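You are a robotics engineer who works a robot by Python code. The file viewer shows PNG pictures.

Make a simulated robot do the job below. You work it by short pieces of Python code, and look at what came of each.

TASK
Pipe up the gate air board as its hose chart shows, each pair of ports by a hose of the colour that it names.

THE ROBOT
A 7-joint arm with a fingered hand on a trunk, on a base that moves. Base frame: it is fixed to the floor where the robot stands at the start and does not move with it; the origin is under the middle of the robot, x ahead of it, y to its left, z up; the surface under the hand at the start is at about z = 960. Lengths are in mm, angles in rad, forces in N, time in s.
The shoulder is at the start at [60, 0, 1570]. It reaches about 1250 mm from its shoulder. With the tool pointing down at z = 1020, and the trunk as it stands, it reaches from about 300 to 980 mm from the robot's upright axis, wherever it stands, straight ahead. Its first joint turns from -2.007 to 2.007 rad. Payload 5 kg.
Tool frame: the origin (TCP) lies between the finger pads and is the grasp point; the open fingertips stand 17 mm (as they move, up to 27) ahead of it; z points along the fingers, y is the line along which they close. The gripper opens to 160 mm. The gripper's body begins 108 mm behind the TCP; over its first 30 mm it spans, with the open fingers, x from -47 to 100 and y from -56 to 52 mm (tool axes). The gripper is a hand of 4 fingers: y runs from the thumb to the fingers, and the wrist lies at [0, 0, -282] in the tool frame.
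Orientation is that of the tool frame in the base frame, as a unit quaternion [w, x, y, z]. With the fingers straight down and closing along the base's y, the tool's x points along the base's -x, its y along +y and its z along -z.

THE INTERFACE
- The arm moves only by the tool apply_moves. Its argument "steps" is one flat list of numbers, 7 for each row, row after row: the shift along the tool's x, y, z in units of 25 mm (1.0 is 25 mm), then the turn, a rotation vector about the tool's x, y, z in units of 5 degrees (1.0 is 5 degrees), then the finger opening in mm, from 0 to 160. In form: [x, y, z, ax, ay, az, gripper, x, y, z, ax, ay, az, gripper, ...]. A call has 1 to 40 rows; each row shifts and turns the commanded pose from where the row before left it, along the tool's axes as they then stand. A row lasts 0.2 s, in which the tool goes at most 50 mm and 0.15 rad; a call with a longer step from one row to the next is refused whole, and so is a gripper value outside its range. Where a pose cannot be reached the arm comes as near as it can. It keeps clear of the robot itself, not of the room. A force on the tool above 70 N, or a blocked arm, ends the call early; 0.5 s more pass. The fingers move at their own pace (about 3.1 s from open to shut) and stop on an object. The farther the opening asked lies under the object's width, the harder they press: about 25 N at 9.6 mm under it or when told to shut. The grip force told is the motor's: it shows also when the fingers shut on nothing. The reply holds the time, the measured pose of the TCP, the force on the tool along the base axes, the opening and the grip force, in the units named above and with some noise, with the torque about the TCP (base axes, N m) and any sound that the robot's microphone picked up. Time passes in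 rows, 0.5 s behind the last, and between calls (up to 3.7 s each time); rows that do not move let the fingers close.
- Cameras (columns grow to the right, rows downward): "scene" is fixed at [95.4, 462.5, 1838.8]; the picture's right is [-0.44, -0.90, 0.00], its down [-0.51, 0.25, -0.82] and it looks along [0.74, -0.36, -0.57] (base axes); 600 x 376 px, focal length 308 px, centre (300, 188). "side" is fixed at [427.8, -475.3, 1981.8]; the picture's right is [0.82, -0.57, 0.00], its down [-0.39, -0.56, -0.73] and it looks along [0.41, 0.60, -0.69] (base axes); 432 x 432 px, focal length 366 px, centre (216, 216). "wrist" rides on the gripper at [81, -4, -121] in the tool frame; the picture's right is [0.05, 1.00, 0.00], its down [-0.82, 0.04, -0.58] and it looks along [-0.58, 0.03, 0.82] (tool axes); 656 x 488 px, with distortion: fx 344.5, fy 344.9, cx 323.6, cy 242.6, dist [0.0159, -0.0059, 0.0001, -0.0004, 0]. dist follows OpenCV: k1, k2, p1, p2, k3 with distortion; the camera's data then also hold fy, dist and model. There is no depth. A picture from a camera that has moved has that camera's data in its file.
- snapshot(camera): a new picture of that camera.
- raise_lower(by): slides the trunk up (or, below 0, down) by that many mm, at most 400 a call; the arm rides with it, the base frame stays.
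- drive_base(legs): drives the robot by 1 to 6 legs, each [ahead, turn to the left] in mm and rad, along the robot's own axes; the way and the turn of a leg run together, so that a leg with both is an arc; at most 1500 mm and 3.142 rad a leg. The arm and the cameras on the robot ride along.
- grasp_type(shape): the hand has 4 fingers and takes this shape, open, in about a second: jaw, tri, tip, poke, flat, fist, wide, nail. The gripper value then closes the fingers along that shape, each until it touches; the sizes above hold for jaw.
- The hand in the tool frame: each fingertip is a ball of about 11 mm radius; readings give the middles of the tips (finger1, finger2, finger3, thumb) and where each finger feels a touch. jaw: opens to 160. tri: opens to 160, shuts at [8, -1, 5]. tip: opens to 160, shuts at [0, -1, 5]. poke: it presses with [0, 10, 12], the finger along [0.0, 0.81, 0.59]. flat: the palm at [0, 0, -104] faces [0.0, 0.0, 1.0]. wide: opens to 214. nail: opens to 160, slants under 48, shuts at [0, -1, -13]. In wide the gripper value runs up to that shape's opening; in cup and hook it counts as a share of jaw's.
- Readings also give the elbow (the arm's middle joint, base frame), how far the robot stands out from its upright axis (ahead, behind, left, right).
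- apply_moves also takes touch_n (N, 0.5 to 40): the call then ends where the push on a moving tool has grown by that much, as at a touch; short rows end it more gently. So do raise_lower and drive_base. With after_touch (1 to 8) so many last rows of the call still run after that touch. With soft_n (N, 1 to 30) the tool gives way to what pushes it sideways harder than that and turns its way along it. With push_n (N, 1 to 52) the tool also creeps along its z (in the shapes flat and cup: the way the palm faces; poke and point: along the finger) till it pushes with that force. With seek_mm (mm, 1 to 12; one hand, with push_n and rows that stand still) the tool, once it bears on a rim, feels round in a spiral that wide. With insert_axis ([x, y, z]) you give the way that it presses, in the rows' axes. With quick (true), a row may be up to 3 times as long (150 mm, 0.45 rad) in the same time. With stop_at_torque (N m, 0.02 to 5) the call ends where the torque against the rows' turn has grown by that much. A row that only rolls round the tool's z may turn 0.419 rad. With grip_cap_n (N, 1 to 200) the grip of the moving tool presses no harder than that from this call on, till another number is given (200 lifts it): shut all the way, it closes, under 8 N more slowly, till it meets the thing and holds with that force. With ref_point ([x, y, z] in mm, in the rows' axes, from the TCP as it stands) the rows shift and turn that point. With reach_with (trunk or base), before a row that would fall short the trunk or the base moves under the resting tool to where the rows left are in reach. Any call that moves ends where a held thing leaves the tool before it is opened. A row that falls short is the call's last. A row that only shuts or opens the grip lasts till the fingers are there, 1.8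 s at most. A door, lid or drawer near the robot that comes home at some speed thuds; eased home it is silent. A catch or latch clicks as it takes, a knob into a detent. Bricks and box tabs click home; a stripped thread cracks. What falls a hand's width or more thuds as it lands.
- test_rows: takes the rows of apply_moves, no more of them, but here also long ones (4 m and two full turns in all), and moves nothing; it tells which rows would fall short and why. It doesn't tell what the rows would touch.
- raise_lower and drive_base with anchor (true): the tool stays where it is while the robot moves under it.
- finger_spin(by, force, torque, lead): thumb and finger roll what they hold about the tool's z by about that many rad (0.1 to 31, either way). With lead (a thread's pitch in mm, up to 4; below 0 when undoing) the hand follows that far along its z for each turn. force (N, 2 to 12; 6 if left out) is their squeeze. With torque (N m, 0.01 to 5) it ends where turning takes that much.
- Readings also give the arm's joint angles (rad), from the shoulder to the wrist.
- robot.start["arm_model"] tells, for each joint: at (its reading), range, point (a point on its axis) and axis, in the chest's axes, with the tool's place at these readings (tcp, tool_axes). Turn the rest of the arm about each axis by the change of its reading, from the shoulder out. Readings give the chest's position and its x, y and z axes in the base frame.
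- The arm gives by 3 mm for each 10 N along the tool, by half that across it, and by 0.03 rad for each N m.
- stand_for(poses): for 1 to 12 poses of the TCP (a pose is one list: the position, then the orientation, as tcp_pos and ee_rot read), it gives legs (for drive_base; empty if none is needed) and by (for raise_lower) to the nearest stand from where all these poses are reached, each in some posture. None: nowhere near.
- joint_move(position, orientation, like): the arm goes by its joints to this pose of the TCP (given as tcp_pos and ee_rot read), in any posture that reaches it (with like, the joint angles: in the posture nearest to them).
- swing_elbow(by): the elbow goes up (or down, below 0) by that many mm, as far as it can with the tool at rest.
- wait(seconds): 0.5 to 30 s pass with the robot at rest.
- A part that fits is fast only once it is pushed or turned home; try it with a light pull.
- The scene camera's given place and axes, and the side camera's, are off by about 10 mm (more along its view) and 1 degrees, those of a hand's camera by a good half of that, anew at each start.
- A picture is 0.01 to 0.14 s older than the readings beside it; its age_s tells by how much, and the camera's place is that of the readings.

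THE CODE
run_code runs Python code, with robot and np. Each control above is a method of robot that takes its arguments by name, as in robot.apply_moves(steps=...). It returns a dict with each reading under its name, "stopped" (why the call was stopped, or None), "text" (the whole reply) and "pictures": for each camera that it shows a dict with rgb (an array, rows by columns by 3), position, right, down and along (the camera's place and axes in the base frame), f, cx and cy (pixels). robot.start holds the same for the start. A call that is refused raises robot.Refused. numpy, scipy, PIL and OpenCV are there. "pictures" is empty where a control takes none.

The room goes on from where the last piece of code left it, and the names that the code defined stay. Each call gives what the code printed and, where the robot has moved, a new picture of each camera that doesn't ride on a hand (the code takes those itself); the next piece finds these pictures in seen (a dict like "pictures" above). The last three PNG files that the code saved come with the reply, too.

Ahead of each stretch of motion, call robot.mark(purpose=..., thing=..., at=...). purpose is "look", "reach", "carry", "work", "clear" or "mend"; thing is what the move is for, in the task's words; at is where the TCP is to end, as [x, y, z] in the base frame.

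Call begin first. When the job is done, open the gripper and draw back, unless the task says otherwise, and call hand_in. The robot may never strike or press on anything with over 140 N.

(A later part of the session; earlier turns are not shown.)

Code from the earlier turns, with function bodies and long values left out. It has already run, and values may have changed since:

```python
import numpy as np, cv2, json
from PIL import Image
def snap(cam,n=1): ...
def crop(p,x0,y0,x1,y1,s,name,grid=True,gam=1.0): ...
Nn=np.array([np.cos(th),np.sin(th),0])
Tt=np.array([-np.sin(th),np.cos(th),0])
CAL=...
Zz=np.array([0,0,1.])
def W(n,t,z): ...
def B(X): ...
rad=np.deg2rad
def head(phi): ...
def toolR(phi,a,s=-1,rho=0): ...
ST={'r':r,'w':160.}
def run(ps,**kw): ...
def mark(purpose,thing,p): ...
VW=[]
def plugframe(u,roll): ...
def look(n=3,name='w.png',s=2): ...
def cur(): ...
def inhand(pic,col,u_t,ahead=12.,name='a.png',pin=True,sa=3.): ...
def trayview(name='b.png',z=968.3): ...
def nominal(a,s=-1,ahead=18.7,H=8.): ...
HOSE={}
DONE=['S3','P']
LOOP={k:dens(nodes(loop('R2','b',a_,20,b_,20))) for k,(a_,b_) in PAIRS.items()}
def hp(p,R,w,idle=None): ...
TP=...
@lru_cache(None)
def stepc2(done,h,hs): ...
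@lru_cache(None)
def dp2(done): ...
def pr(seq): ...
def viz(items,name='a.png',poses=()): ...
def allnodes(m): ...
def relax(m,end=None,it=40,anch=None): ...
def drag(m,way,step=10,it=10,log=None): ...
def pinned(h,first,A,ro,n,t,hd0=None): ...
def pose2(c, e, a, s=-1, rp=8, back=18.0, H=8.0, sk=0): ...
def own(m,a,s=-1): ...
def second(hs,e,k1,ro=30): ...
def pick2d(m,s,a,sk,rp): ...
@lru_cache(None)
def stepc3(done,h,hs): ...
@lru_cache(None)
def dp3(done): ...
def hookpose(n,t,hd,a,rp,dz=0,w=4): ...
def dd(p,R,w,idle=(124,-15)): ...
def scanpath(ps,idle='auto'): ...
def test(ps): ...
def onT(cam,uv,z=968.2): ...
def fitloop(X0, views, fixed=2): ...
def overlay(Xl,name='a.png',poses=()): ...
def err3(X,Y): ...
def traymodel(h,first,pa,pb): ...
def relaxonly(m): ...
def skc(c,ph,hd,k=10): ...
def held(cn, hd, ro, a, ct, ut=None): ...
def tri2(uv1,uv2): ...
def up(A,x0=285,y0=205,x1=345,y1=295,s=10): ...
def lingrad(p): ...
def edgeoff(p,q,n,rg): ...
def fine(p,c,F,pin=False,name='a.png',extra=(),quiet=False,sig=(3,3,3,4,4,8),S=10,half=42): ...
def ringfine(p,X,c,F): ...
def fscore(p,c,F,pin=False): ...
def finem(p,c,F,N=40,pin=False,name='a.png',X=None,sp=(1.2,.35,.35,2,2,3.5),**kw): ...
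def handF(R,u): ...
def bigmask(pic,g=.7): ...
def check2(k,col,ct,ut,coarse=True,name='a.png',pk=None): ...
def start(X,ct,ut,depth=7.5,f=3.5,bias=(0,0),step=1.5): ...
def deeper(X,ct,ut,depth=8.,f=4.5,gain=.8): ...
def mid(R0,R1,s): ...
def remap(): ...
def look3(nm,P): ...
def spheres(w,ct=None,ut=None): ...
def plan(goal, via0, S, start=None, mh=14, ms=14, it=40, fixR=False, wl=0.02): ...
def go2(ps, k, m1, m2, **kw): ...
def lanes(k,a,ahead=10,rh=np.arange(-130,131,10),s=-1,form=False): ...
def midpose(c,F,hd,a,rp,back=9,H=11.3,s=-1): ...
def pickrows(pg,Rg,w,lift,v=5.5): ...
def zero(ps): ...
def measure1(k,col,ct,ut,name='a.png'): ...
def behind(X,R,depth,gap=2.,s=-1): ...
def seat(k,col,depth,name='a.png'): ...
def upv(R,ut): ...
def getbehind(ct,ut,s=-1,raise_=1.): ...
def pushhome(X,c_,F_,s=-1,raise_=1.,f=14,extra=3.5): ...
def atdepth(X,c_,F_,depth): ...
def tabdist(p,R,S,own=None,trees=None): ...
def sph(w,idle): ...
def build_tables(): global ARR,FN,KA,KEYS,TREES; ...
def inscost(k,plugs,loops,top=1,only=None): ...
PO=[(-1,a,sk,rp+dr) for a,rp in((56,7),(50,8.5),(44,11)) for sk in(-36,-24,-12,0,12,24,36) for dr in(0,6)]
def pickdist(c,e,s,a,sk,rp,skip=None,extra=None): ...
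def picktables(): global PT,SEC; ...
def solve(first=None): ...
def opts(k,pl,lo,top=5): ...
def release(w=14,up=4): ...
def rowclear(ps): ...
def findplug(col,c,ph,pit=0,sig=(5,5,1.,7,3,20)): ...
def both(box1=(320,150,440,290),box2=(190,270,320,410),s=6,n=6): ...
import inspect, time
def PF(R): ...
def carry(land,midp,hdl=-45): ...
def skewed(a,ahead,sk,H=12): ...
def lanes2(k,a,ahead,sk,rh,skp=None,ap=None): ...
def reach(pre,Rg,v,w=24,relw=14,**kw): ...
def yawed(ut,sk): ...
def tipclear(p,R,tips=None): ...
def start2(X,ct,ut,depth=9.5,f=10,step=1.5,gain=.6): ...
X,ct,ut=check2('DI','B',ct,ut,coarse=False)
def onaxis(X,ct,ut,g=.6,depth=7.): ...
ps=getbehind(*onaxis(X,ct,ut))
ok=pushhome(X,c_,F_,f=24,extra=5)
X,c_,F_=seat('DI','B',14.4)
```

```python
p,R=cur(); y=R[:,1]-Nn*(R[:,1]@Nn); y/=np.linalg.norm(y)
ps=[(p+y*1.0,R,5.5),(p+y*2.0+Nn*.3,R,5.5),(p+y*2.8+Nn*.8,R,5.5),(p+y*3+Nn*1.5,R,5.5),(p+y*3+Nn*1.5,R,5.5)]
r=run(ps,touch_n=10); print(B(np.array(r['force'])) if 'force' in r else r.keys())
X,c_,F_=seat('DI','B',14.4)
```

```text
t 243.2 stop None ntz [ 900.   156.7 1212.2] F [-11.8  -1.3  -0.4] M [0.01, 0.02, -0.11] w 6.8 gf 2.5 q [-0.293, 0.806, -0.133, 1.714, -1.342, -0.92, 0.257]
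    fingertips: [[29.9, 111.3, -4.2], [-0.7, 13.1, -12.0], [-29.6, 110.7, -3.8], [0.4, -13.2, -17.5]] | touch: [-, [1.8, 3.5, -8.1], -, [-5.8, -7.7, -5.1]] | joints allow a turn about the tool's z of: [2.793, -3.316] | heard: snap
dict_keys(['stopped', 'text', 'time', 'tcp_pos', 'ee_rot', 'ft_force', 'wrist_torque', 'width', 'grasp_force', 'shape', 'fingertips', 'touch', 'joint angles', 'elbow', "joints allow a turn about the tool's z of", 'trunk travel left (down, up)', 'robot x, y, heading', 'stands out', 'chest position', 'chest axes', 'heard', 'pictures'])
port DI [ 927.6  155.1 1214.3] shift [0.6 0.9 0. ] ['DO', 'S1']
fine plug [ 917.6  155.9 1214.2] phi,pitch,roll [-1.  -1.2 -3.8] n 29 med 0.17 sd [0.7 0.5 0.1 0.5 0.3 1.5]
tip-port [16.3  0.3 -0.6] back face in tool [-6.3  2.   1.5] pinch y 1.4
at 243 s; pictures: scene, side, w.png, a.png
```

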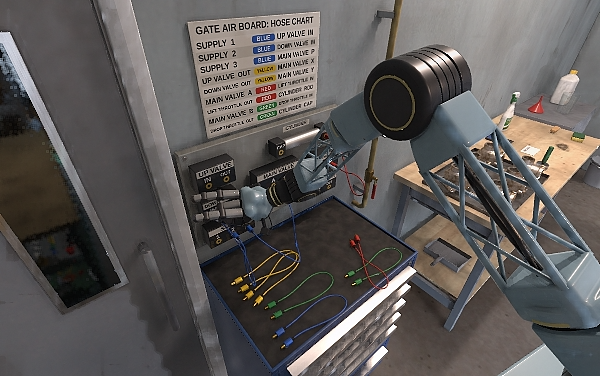

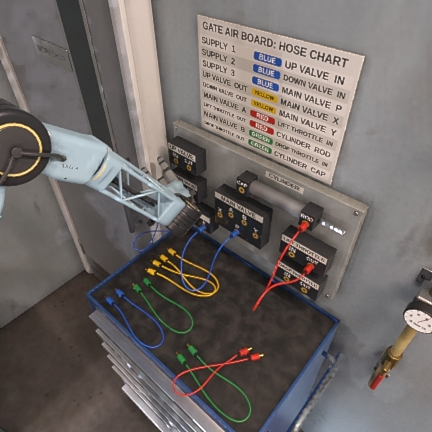

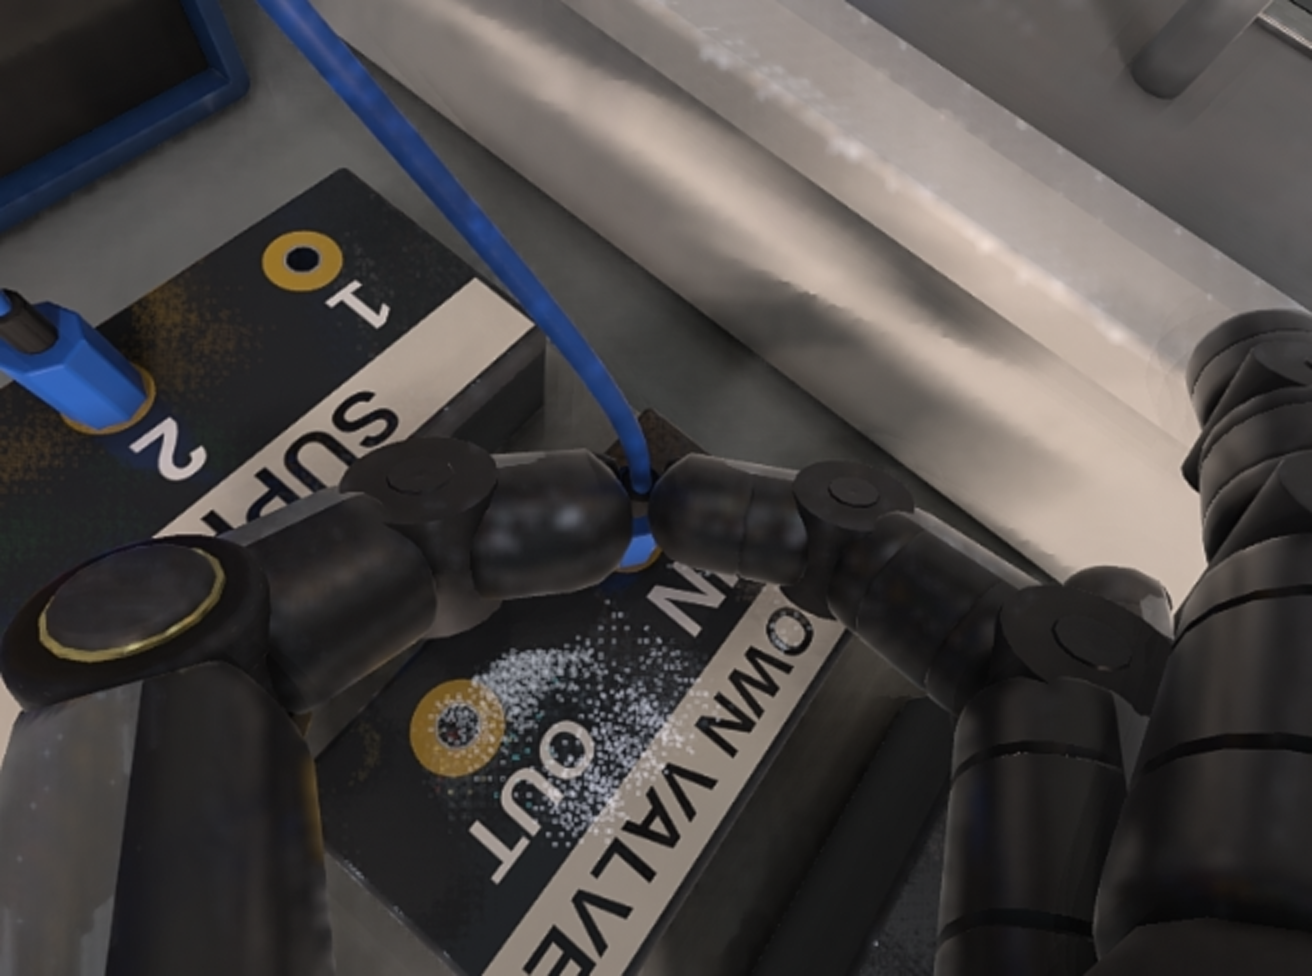

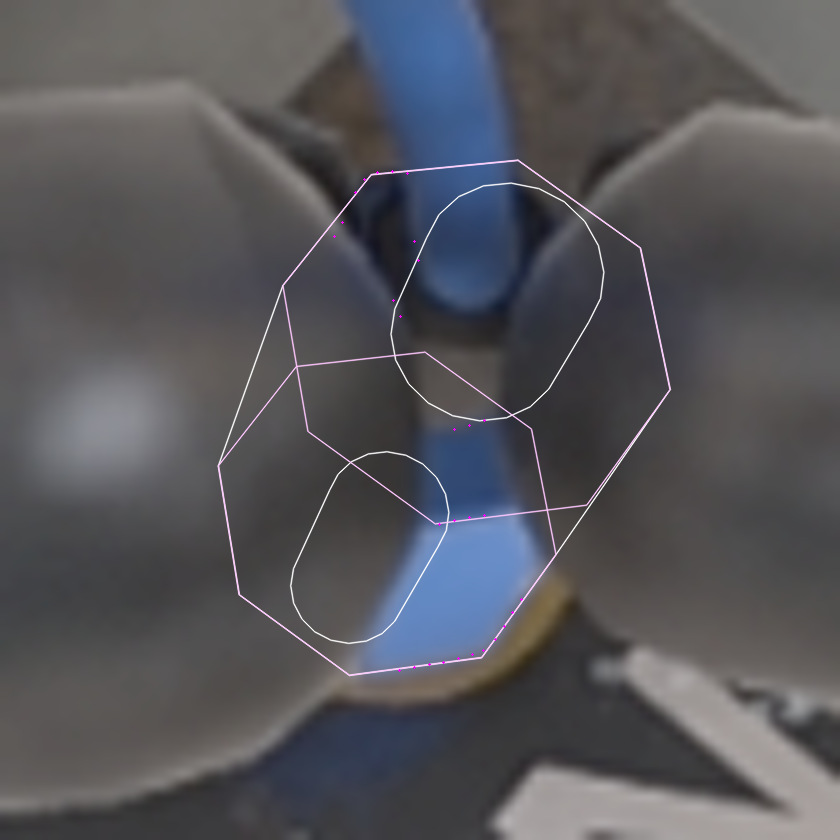

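```python
DONE.append('DI')
def pushhome(X,c_,F_,s=-1,raise_=1.,f=24,extra=5):
    p,R=cur(); back=c_-F_[:,0]*12; depth=(c_+F_[:,0]*26.4-X)@Nn; yc=(VW[-1]['tips'][1]+VW[-1]['tips'][3])[1]/2+1.4
    nail=p+R@np.array([7.4*s,np.clip(yc,-1.2,0),.3]); up=upv(R,R.T@Nn)*raise_
    d=back+up-nail; gap=d@Nn; d-=Nn*gap; d2=X+up-nail; d2-=Nn*(d2@Nn); tot=gap+14.2-depth+extra; print('gap',gap.round(1),'side',B(d).round(1),'axis',B(d2).round(1),'push',tot.round(1))
    ks=np.linspace(0,tot,int(tot/1.5)+2)[1:]; f_=lambda k:d+(d2-d)*np.clip(.3+.7*(k-gap)/4,.3,1)
    r=run([(p+f_(k)+Nn*k,R,ST['w']) for k in ks]+[(p+d2+Nn*tot,R,ST['w'])],touch_n=f); return 'snap' in r['text']
pc=snap('scene',6); pd_=snap('side',6)
Image.fromarray(crop(pc,190,170,320,320,7,None,gam=.8)).save('a.png'); Image.fromarray(crop(pd_,110,160,250,310,7,None,gam=.8)).save('c.png'); trayview()
```

```text
at 243 s; pictures: a.png, c.png, b.png
```

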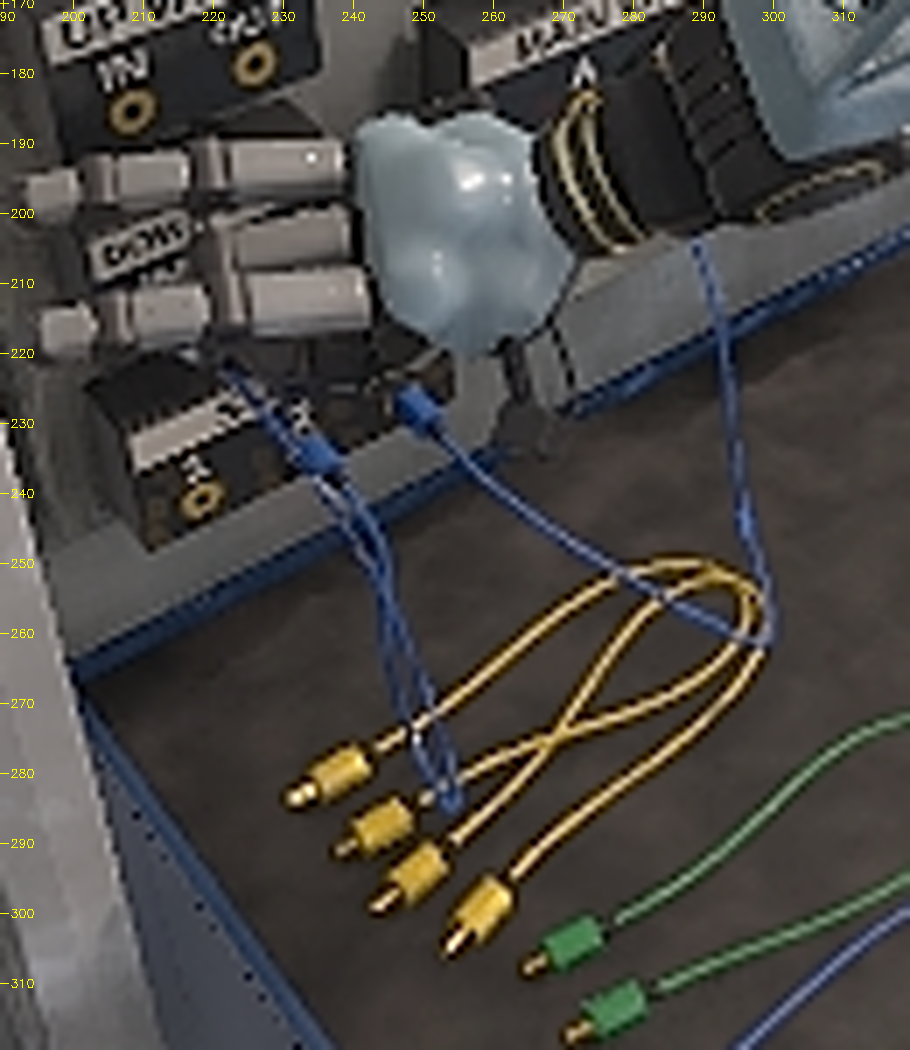

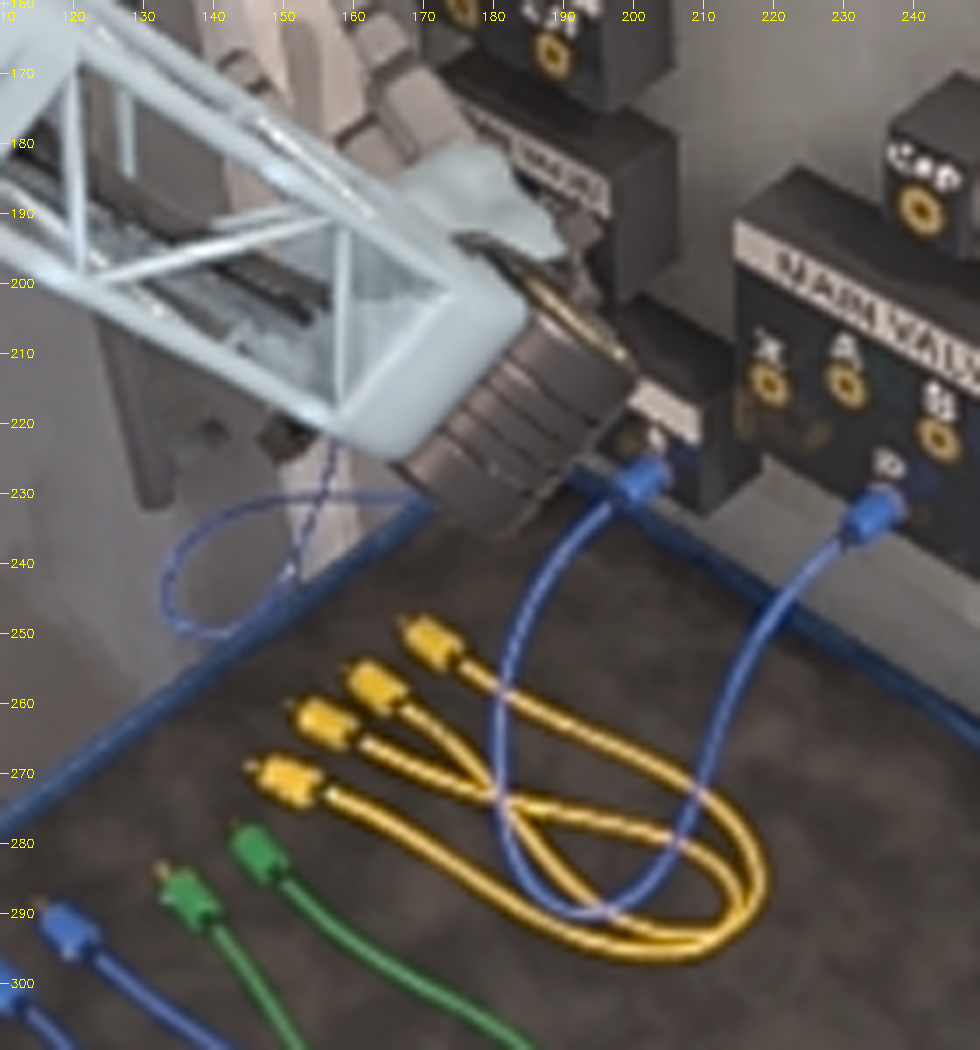

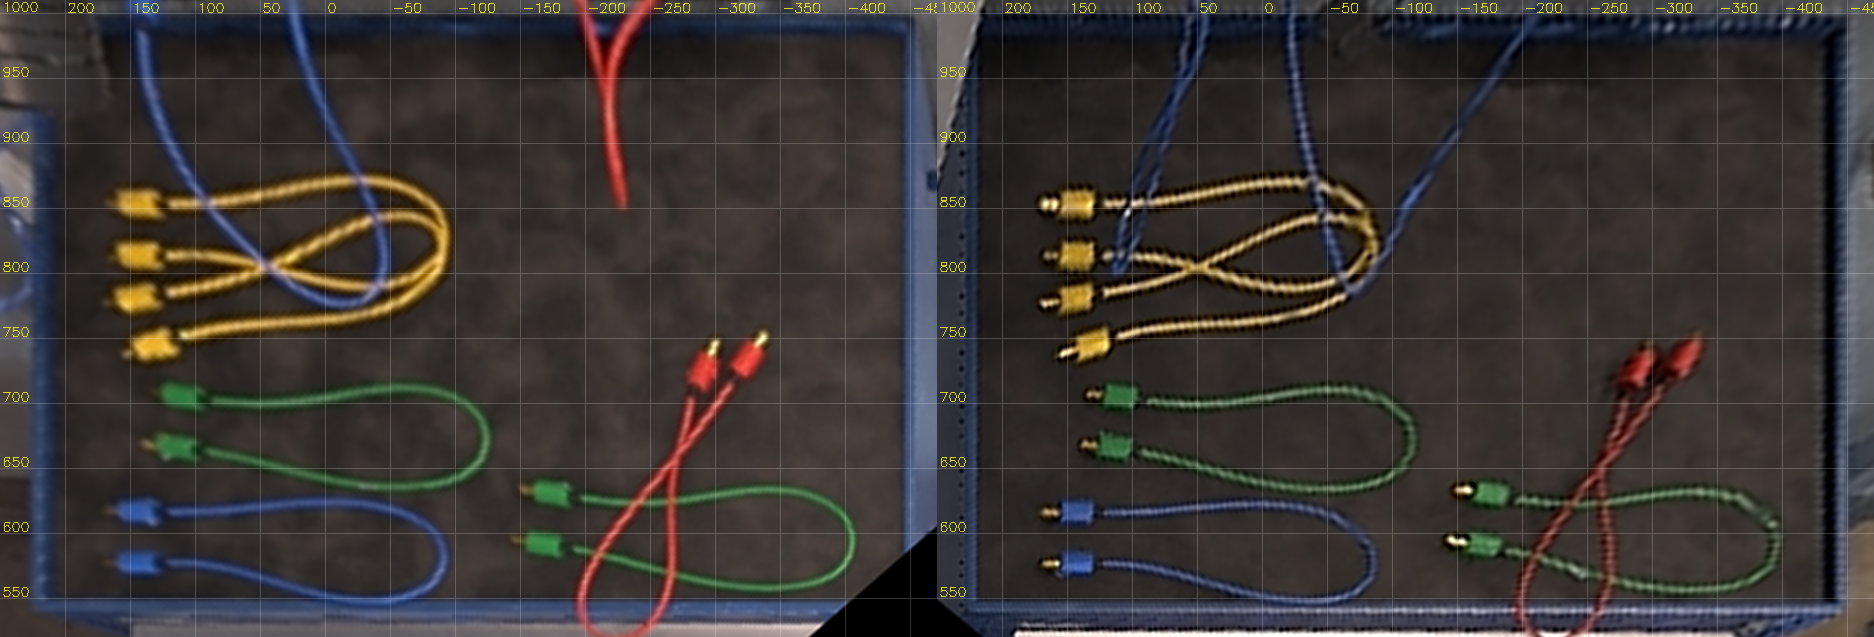

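```python
print(tri2((253.5,285.5),(135,248)),tri2((243,247),(154,231)))
sv=np.array([(168,230.5),(160,230.5),(150,231),(142,233),(136,237),(133,243),(134.5,248),(139,250.3),(145,249),(150,243),(154,234),(157,224)],float)
sc=np.array([(240,240.5),(243,246),(245,252),(244.5,258),(247,270),(250,279),(253,285),(254.6,283),(253,276),(250,268),(247,259),(222,223),(226,227.5),(230,232),(236,240),(240,245)],float)
X0=np.array([(915,101.5,1104),(870,105,1104),(825,130,1103),(780,165,1100),(745,195,1085),(740,200,1050),(775,185,1050),(805,170,1100),(830,160,1160),(870,155,1205),(915,154.3,1214)],float)
Xs=fitloop(X0,[(pc,CAL['scene'],sc),(pd_,CAL['side'],sv)]); print(Xs[::5].round()); overlay([Xs])
```

```text
[ 719.  158. 1089.] [ 794.  129. 1149.]
rms px 0.53 length 533.0
[[ 915.  102. 1104.]
 [ 878.  104. 1109.]
 [ 840.  113. 1113.]
 [ 803.  126. 1120.]
 [ 772.  140. 1132.]
 [ 746.  150. 1139.]
 [ 725.  154. 1133.]
 [ 715.  156. 1110.]
 [ 723.  154. 1081.]
 [ 748.  148. 1067.]
 [ 768.  145. 1080.]
 [ 777.  145. 1111.]
 [ 791.  140. 1138.]
 [ 816.  137. 1162.]
 [ 847.  143. 1188.]
 [ 883.  152. 1209.]]
at 243 s; pictures: a.png
```

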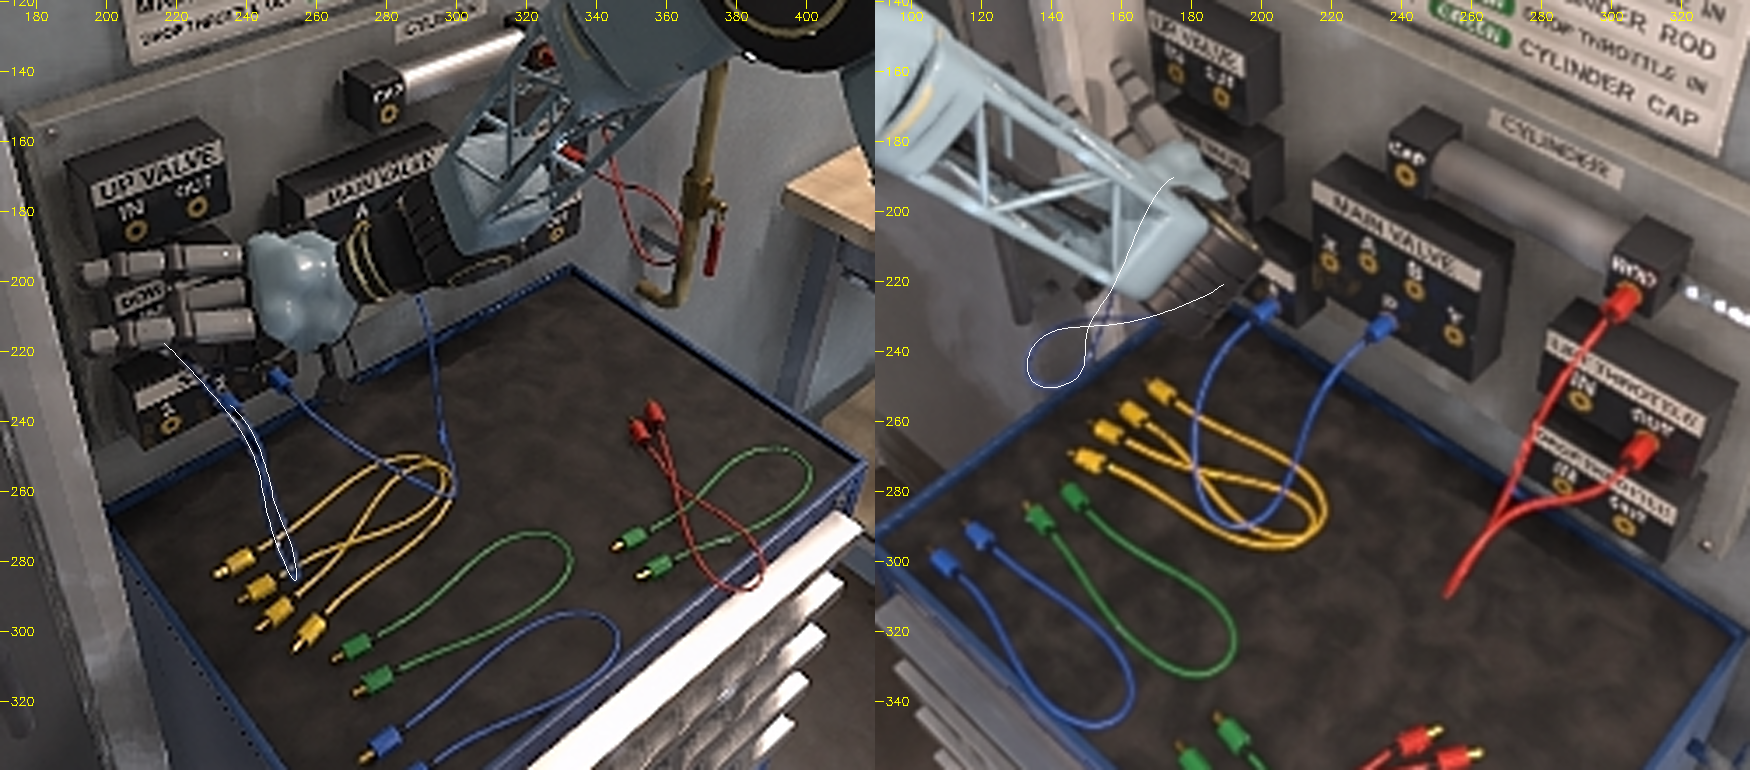

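```python
HOSE.pop('own',None); HOSE['SD']=Xs; LOOP['SD']=Xs; remap()
print(TP)
```

```text
{'Y1a': (854, 143, 90), 'Y1b': (815, 143, 90), 'Y2a': (781, 145.5, 100), 'Y2b': (746, 133, 99), 'G1a': (705.6, 109.6, 83), 'G1b': (666.5, 114, 83), 'B1a': (617, 144, 90), 'B1b': (577.5, 143, 90), 'R2a': (830, -350, -70), 'R2b': (811, -347, -72), 'B3a': (764, -308, -125), 'B3b': (731, -286, -122), 'G2a': (631, -174, 82), 'G2b': (592, -169, 82)}
at 243 s; pictures: none, as the robot has not moved
```

```python
for k in ('B3a','B3b'): TP.pop(k)
TP['R2a']=(733,-325,-38); TP['R2b']=(727,-290,-20)
t0=time.time(); build_tables(); picktables(); st_,dp_=solve(); print(time.time()-t0)
print(PO[:12],len(PO))
```

```text
best 23.9
   BT [(0.3, 'G1a', 56, 0, 7, 83), (0.1, 'TI', -1, 56, -30, 0, 9, 14), (0.5, 50, -24, 8.5, 84), (0.9, 'B', -1, 50, 45, 2, 7, 44)]
   DY [(1.7, 'Y1a', 56, -36, 7, 54), (2.2, 'Y', -1, 56, 105, 2, 8, 6), (2.2, 44, 0, 11, 91), (0.9, 'DO', -1, 44, 40, 1, 8, 34)]
   SU [(0.4, 'B1a', 44, 0, 11, 90), (1.6, 'S1', -1, 44, -100, 0, 9, 14), (1.5, 56, -24, 7, 136), (0.6, 'UI', -1, 56, 60, 2, 7, 61)]
   UX [(2.4, 'Y2a', 44, 0, 11, 100), (1.7, 'X', -1, 44, 35, 0, 7, 3), (1.0, 56, -36, 7, 73), (0.6, 'UO', -1, 56, 45, 2, 9, 40)]
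   AL [(0.0, 'R2b', 50, 0, 8.5, -20), (0.2, 'A', -1, 50, -15, 0, 7, 17), (0.2, 44, 24, 11, -83), (1.0, 'LI', -1, 44, -60, 2, 9, 12)]
   TC [(0.2, 'G2a', 56, 0, 7, 82), (1.7, 'TO', -1, 56, 120, 0, 9, 17), (0.8, 56, -24, 7, 102), (0.4, 'CAP', -1, 56, 0, 2, 9, 61)]
SU B1 25.0 ['BT:G1a', 'DY:Y2b', 'UX:Y1a', 'AL:R2b', 'TC:G2a']
DY Y1 26.1 ['BT:G1a', 'SU:B1a', 'UX:Y2a', 'AL:R2b', 'TC:G2a']
DY Y2 26.3 ['BT:G1a', 'SU:B1a', 'UX:Y1a', 'AL:R2b', 'TC:G2a']
UX Y1 25.4 ['BT:G1a', 'DY:Y2a', 'SU:B1a', 'AL:R2b', 'TC:G2a']
UX Y2 25.8 ['BT:G1a', 'DY:Y1b', 'SU:B1a', 'AL:R2b', 'TC:G2a']
AL R2 27.1 ['BT:G1a', 'DY:Y1a', 'SU:B1a', 'UX:Y2a', 'TC:G2a']
BT G1 23.9 ['DY:Y1a', 'SU:B1a', 'UX:Y2a', 'AL:R2b', 'TC:G2a']
BT G2 25.3 ['DY:Y1a', 'SU:B1b', 'UX:Y2a', 'AL:R2b', 'TC:G1a']
TC G1 30.0 ['DY:Y1b', 'AL:R2b', 'BT:G2a', 'SU:B1a', 'UX:Y2a']
TC G2 30.4 ['DY:Y1b', 'AL:R2b', 'BT:G1a', 'SU:B1a', 'UX:Y2a']
74.07598543167114
[(-1, 56, -36, 7), (-1, 56, -36, 13), (-1, 56, -24, 7), (-1, 56, -24, 13), (-1, 56, -12, 7), (-1, 56, -12, 13), (-1, 56, 0, 7), (-1, 56, 0, 13), (-1, 56, 12, 7), (-1, 56, 12, 13), (-1, 56, 24, 7), (-1, 56, 24, 13)] 42
at 243 s; pictures: none, as the robot has not moved
```

```python
cG=W(705.6,109.6,968.2); phG=83
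def plugclear(p,R,w,idle,skip=()):
    P,r,nm=hp(p,R,w,idle); o=[]
    for k,(n2,t2,ph2) in TP.items():
        if k in skip: continue
        L=np.array([n2,t2,968.2])+np.array([-8,0,8,20])[:,None]*np.array([np.cos(rad(ph2)),np.sin(rad(ph2)),0]); d=(np.linalg.norm(P[:,None]-L[None],axis=2)-r[:,None]).min(1)-8; o.append((round(d.min()),str(nm[d.argmin()]),k))
    return sorted(o)[:2]
for a in (56,50):
  for hd in (80,72,62):
    pg,Rg=midpose(cG,plugframe(head(phG),0),hd,a,9,back=9); print(a,hd,dd(pg,Rg,24),plugclear(pg,Rg,24,(124,-15),['G1a']),plugclear(pg,Rg,10,None,['G1a']))
lanes2('TI',56,10,-3,range(-70,71,10)); lanes2('TI',50,10,-3,range(-70,71,10))
```

```text
56 80 ([(13, 'f1', 'tray'), (15, 'f1', 'rimF')], [(7, 'body', 'SP'), (71, 'body', 'SD')]) [(2, 'f2', 'G1b'), (16, 'th', 'Y2b')] [(5, 'f2', 'G1b'), (10, 'f3', 'B1a')]
56 72 ([(13, 'f1', 'tray'), (15, 'f1', 'rimF')], [(19, 'body', 'SP'), (70, 'f3', 'SD')]) [(2, 'f2', 'G1b'), (7, 'f1', 'B1b')] [(4, 'f2', 'G1b'), (5, 'f1', 'B1a')]
56 62 ([(13, 'f1', 'tray'), (17, 'f1', 'rimF')], [(34, 'body', 'SP'), (66, 'f3', 'SD')]) [(-3, 'f1', 'B1b'), (2, 'f2', 'G1b')] [(-8, 'f1', 'B1a'), (4, 'f2', 'G1b')]
50 80 ([(11, 'f1', 'tray'), (13, 'f1', 'rimF')], [(5, 'body', 'SP'), (81, 'f3', 'SD')]) [(2, 'f2', 'G1b'), (17, 'th', 'Y2b')] [(5, 'f2', 'G1b'), (14, 'f3', 'B1a')]
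50 72 ([(11, 'f1', 'tray'), (12, 'f1', 'rimF')], [(19, 'body', 'SP'), (79, 'f3', 'SD')]) [(2, 'f2', 'G1b'), (4, 'f1', 'B1b')] [(2, 'f1', 'B1a'), (4, 'f2', 'G1b')]
50 62 ([(11, 'f1', 'tray'), (15, 'f1', 'rimF')], [(34, 'body', 'SP'), (75, 'f3', 'SD')]) [(-5, 'f1', 'B1b'), (1, 'f2', 'G1b')] [(-9, 'f1', 'B1a'), (4, 'f2', 'G1b')]
TI a 56 ah 10 sk -3 None -70:32/8/8 -60:34/16/15 -50:35/28/26 -40:26/26/30 -30:21/21/27 -20:22/22/31[-3 body-LR] -10:21/21/31[-6 body-LR] 0:14/13/23[-22 wrist-LR] 10:8/3/13(f3-MAIN)[-30 wrist-LR] 20:7/1/9(f3-MAIN)[-32 wrist-LR] 30:7/2/9(f3-MAIN)[-21 body-LR] 40:8/12/16[-18 body-LR] 50:-1/8/16(f3-LIFT)[-10 body-LR] 60:-7/1/10(f3-LIFT)[1 f3-LR] 70:-11/0/9(f3-LIFT)[4 f3-LR]
TI a 50 ah 10 sk -3 None -70:31/7/6 -60:33/14/12 -50:38/26/22 -40:28/28/33 -30:23/23/31[6 body-LR] -20:26/26/36[-6 body-LR] -10:25/26/37[-4 body-LR] 0:16/16/27[-25 wrist-LR] 10:8/4/16(f3-MAIN)[-34 wrist-LR] 20:6/3/12(f3-MAIN)[-23 wrist-LR] 30:8/4/12(f3-MAIN)[-21 body-LR] 40:10/14/18[-18 body-LR] 50:1/10/20(f3-LIFT)[-6 body-LR] 60:-9/3/13(f3-LIFT)[4 f3-LR] 70:-11/3/12(f3-LIFT)[5 f3-LR]
at 243 s; pictures: none, as the robot has not moved
```

```python
hd=75; pg,Rg=midpose(cG,plugframe(head(phG),0),hd,56,9,back=9); pre=pg+Zz*20-head(hd)*6
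v=[(W(820,120,1255),toolR(10,56,-1,45)),(W(690,70,1190),toolR(50,56,-1,20)),(W(660,75,1060),toolR(72,56,-1,10))]
ps=reach(pre,Rg,v,w=23,relw=15)
print([B(x[0]).round().astype(int).tolist() for x in ps])
```

```text
plan cost 27.4 -> 16.1 [[867.0, 132.0, 1226.0], [770.0, 104.0, 1172.0], [698.0, 118.0, 1050.0]]
16 rows [(-3, 'nails', 'plugDI', 0), (4, 'nails', 'SD', 0), (20, 'body', 'SP', 15), (21, 'f3', 'frame', 0), (29, 'th', 'DOWN', 5), (32, 'f1', 'rimF', 15)] 
  every row is in reach
fingertips at the last pose, as now bent (base frame): [[549.0, 244.0, 994.0], [650.0, 262.0, 1002.0], [556.0, 293.0, 1027.0], [677.0, 259.0, 1002.0]]
[8, 6, 6, 8, 13, 19, 24, 27, 31, 36, 30, 31, 28, 32, 28, 20]
[[896, 156, 1211], [886, 153, 1213], [884, 151, 1214], [880, 147, 1217], [876, 142, 1220], [872, 137, 1223], [863, 132, 1222], [839, 124, 1210], [809, 115, 1193], [779, 108, 1174], [755, 107, 1145], [734, 111, 1110], [713, 115, 1074], [701, 114, 1037], [701, 106, 1005], [702, 102, 989]]
at 243 s; pictures: scene, side
```

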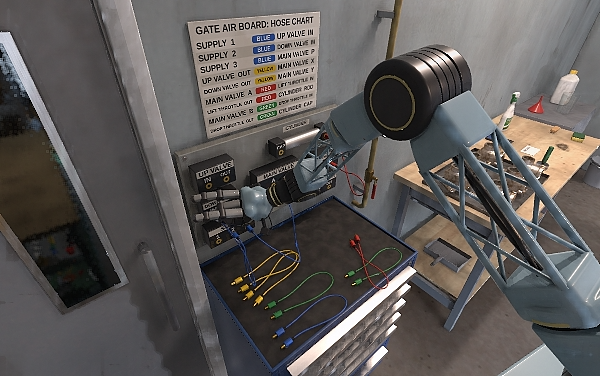

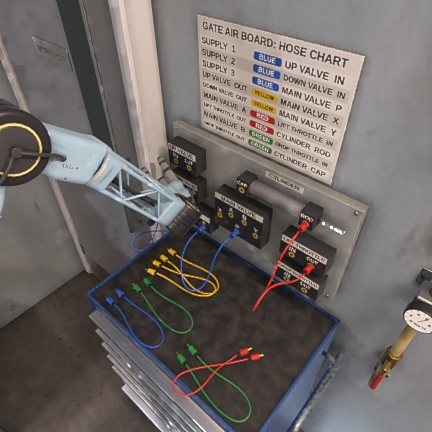

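```python
ps=reach(pre,Rg,v,w=23,relw=15,ms=42)
print([B(x[0]).round().astype(int).tolist() for x in ps])
if min(min(dd(x[0],x[1],20)[1])[0] for x in ps[5:])>15:
    r=go2(ps,5,('clear','blue plug in DOWN VALVE IN'),('reach','green hose plug',pg))
    c1,F1,ph1=findplug('G',cG,phG); print(B(c1),ph1)
```

```text
plan cost 203.9 -> 18.0 [[858.0, 119.0, 1232.0], [708.0, 98.0, 1155.0], [674.0, 125.0, 1026.0]]
16 rows [(-3, 'nails', 'plugDI', 0), (4, 'nails', 'SD', 0), (20, 'body', 'SP', 15), (21, 'f3', 'frame', 0), (32, 'f1', 'rimF', 15), (33, 'f1', 'tray', 15)] 
  every row is in reach
fingertips at the last pose, as now bent (base frame): [[549.0, 243.0, 994.0], [650.0, 262.0, 1002.0], [555.0, 293.0, 1027.0], [676.0, 259.0, 1002.0]]
[8, 6, 6, 15, 29, 38, 41, 46, 53, 51, 46, 43, 44, 49, 34, 20]
[[896, 156, 1211], [886, 153, 1213], [881, 148, 1216], [873, 138, 1221], [863, 127, 1227], [844, 118, 1224], [813, 113, 1209], [781, 108, 1192], [749, 104, 1176], [718, 100, 1158], [701, 103, 1129], [692, 111, 1094], [683, 118, 1058], [680, 120, 1024], [693, 109, 1001], [702, 102, 989]]
t 244.7 stop None ntz [ 867.6  127.5 1228.2] F [ 0.4  0.7 -0.2] M [0.02, 0.0, 0.0] w 18.9 gf 0.1 q [-0.279, 0.763, -0.192, 1.703, -1.583, -1.009, 0.18]
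    fingertips: [[30.2, 125.9, -14.5], [0.9, 20.8, -12.8], [-30.1, 125.3, -15.4], [0.3, -22.8, -14.3]] | joints allow a turn about the tool's z of: [2.793, -3.142]
t 247.4 stop None ntz [702.6 104.4 990. ] F [ 0.1 -0.6 -0.2] M [0.01, -0.01, -0.01] w 21.9 gf 0.0 q [-0.337, 0.955, -0.213, 1.822, -1.92, -0.852, -0.784]
    fingertips: [[30.2, 125.9, -14.5], [-0.9, 22.3, -12.3], [-30.1, 125.3, -15.4], [-0.5, -23.2, -13.3]] | joints allow a turn about the tool's z of: [3.84, -2.793]
plug [705.9 108.2 969.1] phi,pitch,roll [83.1  0.1  1. ] score 0.71 n 175 med 0.23 sd [0.  0.3 0.2 0.1 0.2 0.3]
fine plug [706.5 110.7 968. ] phi,pitch,roll [82.7  0.   0.3] n 179 med 0.18 sd [0.  0.3 0.1 0.1 0.2 0.2]
[706.53577132 110.67063528 968.00698179] 82.69946711794853
at 247 s; pictures: scene, side, w.png, a.png
```

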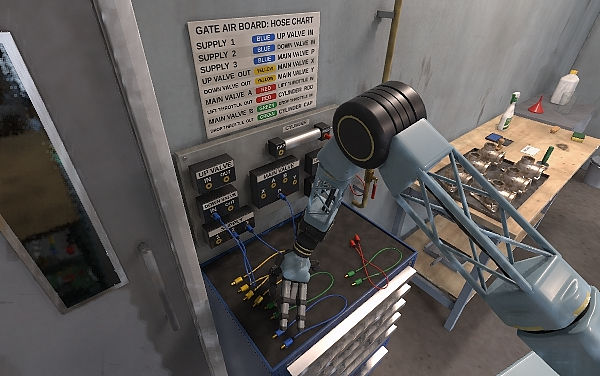

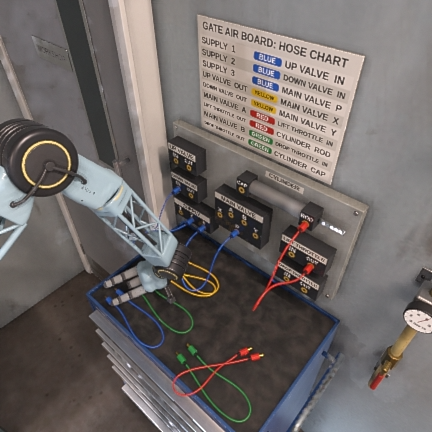

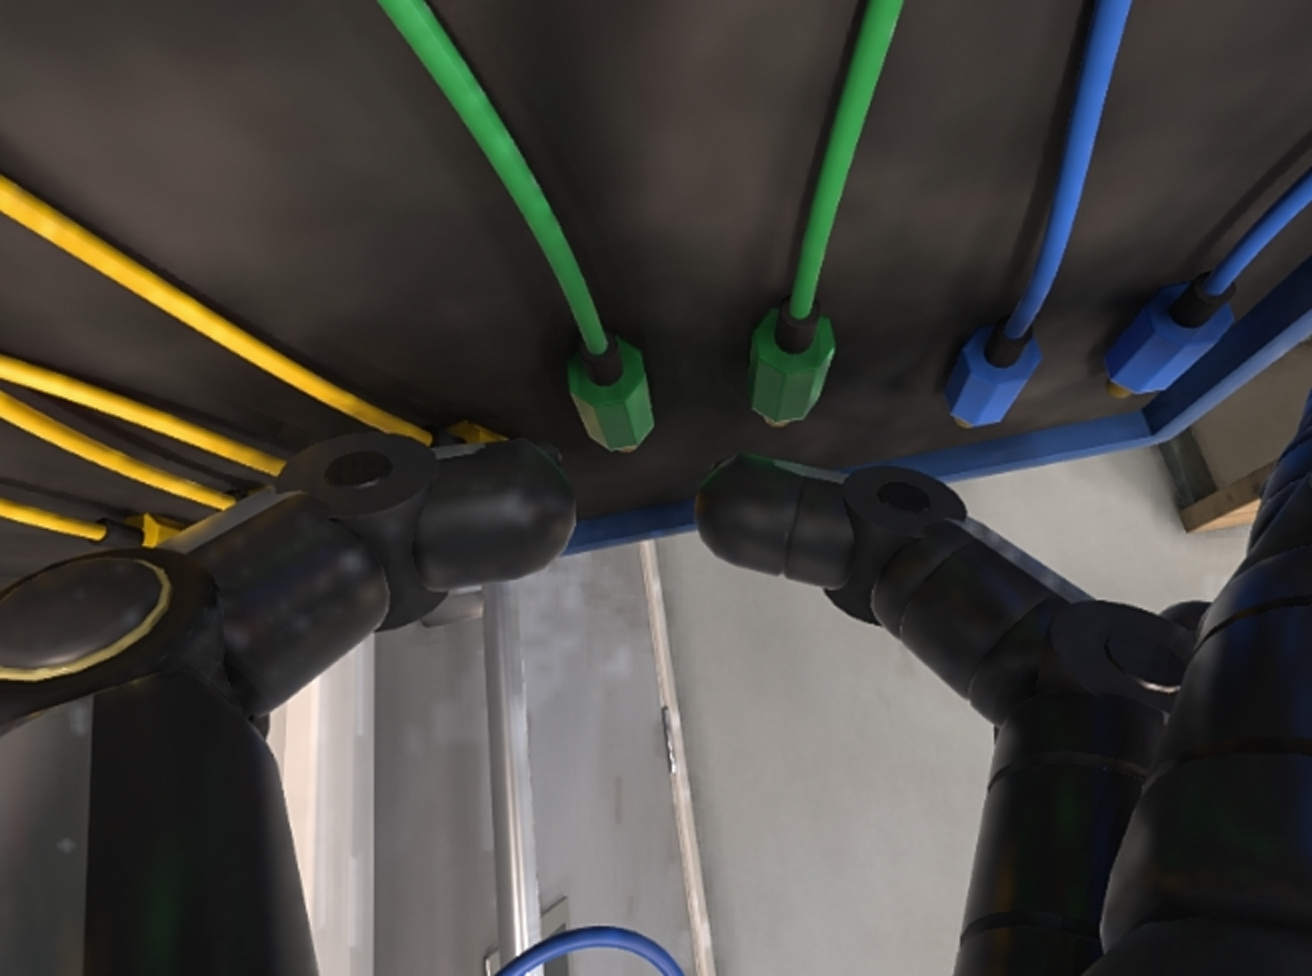

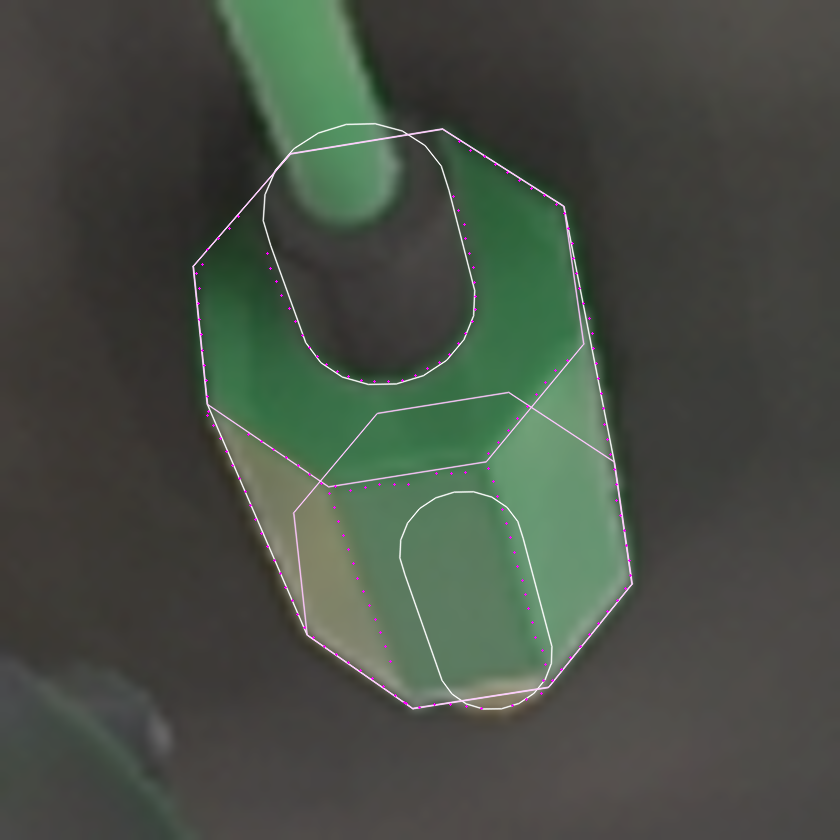

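```python
def pick(col,c1,F1,hd,a,rp,lift,w=23,back=9,thing='hose plug'):
    pg,Rg=midpose(c1,F1,hd,a,rp,back=back); ps=pickrows(pg,Rg,w,lift); print(scanpath(ps))
    mark('reach',thing,pg); r=run(ps,grip_cap_n=17)
    ct,ut=nominal(a,-1,11,12); pk=look(4); return inhand(pk,col,ut,11,pin=False)
ct,ut=pick('G',c1,F1,76,56,9,Zz*22-Tt*4-Nn*3,w=22,thing='green hose plug')
```

```text
[(-8, 'f1', 'tray', 7), (12, 'body', 'SP', 5), (15, 'f1', 'rimF', 5), (69, 'f3', 'SD', 7)]
t 250.8 stop None ntz [700.3 104.2 989.5] F [-0.2 -0.7  0.1] M [0.0, 0.03, -0.03] w 5.6 gf 16.7 q [-0.339, 0.955, -0.215, 1.82, -1.929, -0.855, -0.787]
    fingertips: [[29.5, 103.5, 1.9], [0.0, 12.7, -11.6], [-30.2, 107.6, -1.9], [0.2, -17.8, -12.5]] | touch: [-, [0.9, 5.9, -1.3], -, [1.0, -10.2, -2.0]] | joints allow a turn about the tool's z of: [3.84, -2.793]
plug [702.2 107.2 989. ] phi,pitch,roll [75.6  0.6  6.4] score 0.61 n 101 med 0.16 sd [0.1 0.4 0.1 0.4 0.2 0.5]
in tool: c [-1.6 -1.5  3. ] a -56.6 skew -0.2 roll 2.6 | ahead,below,side [ 9.7 11.6  1. ] tip [-23.6  -1.6  17.5]
at 251 s; pictures: scene, side, w.png, a.png
```

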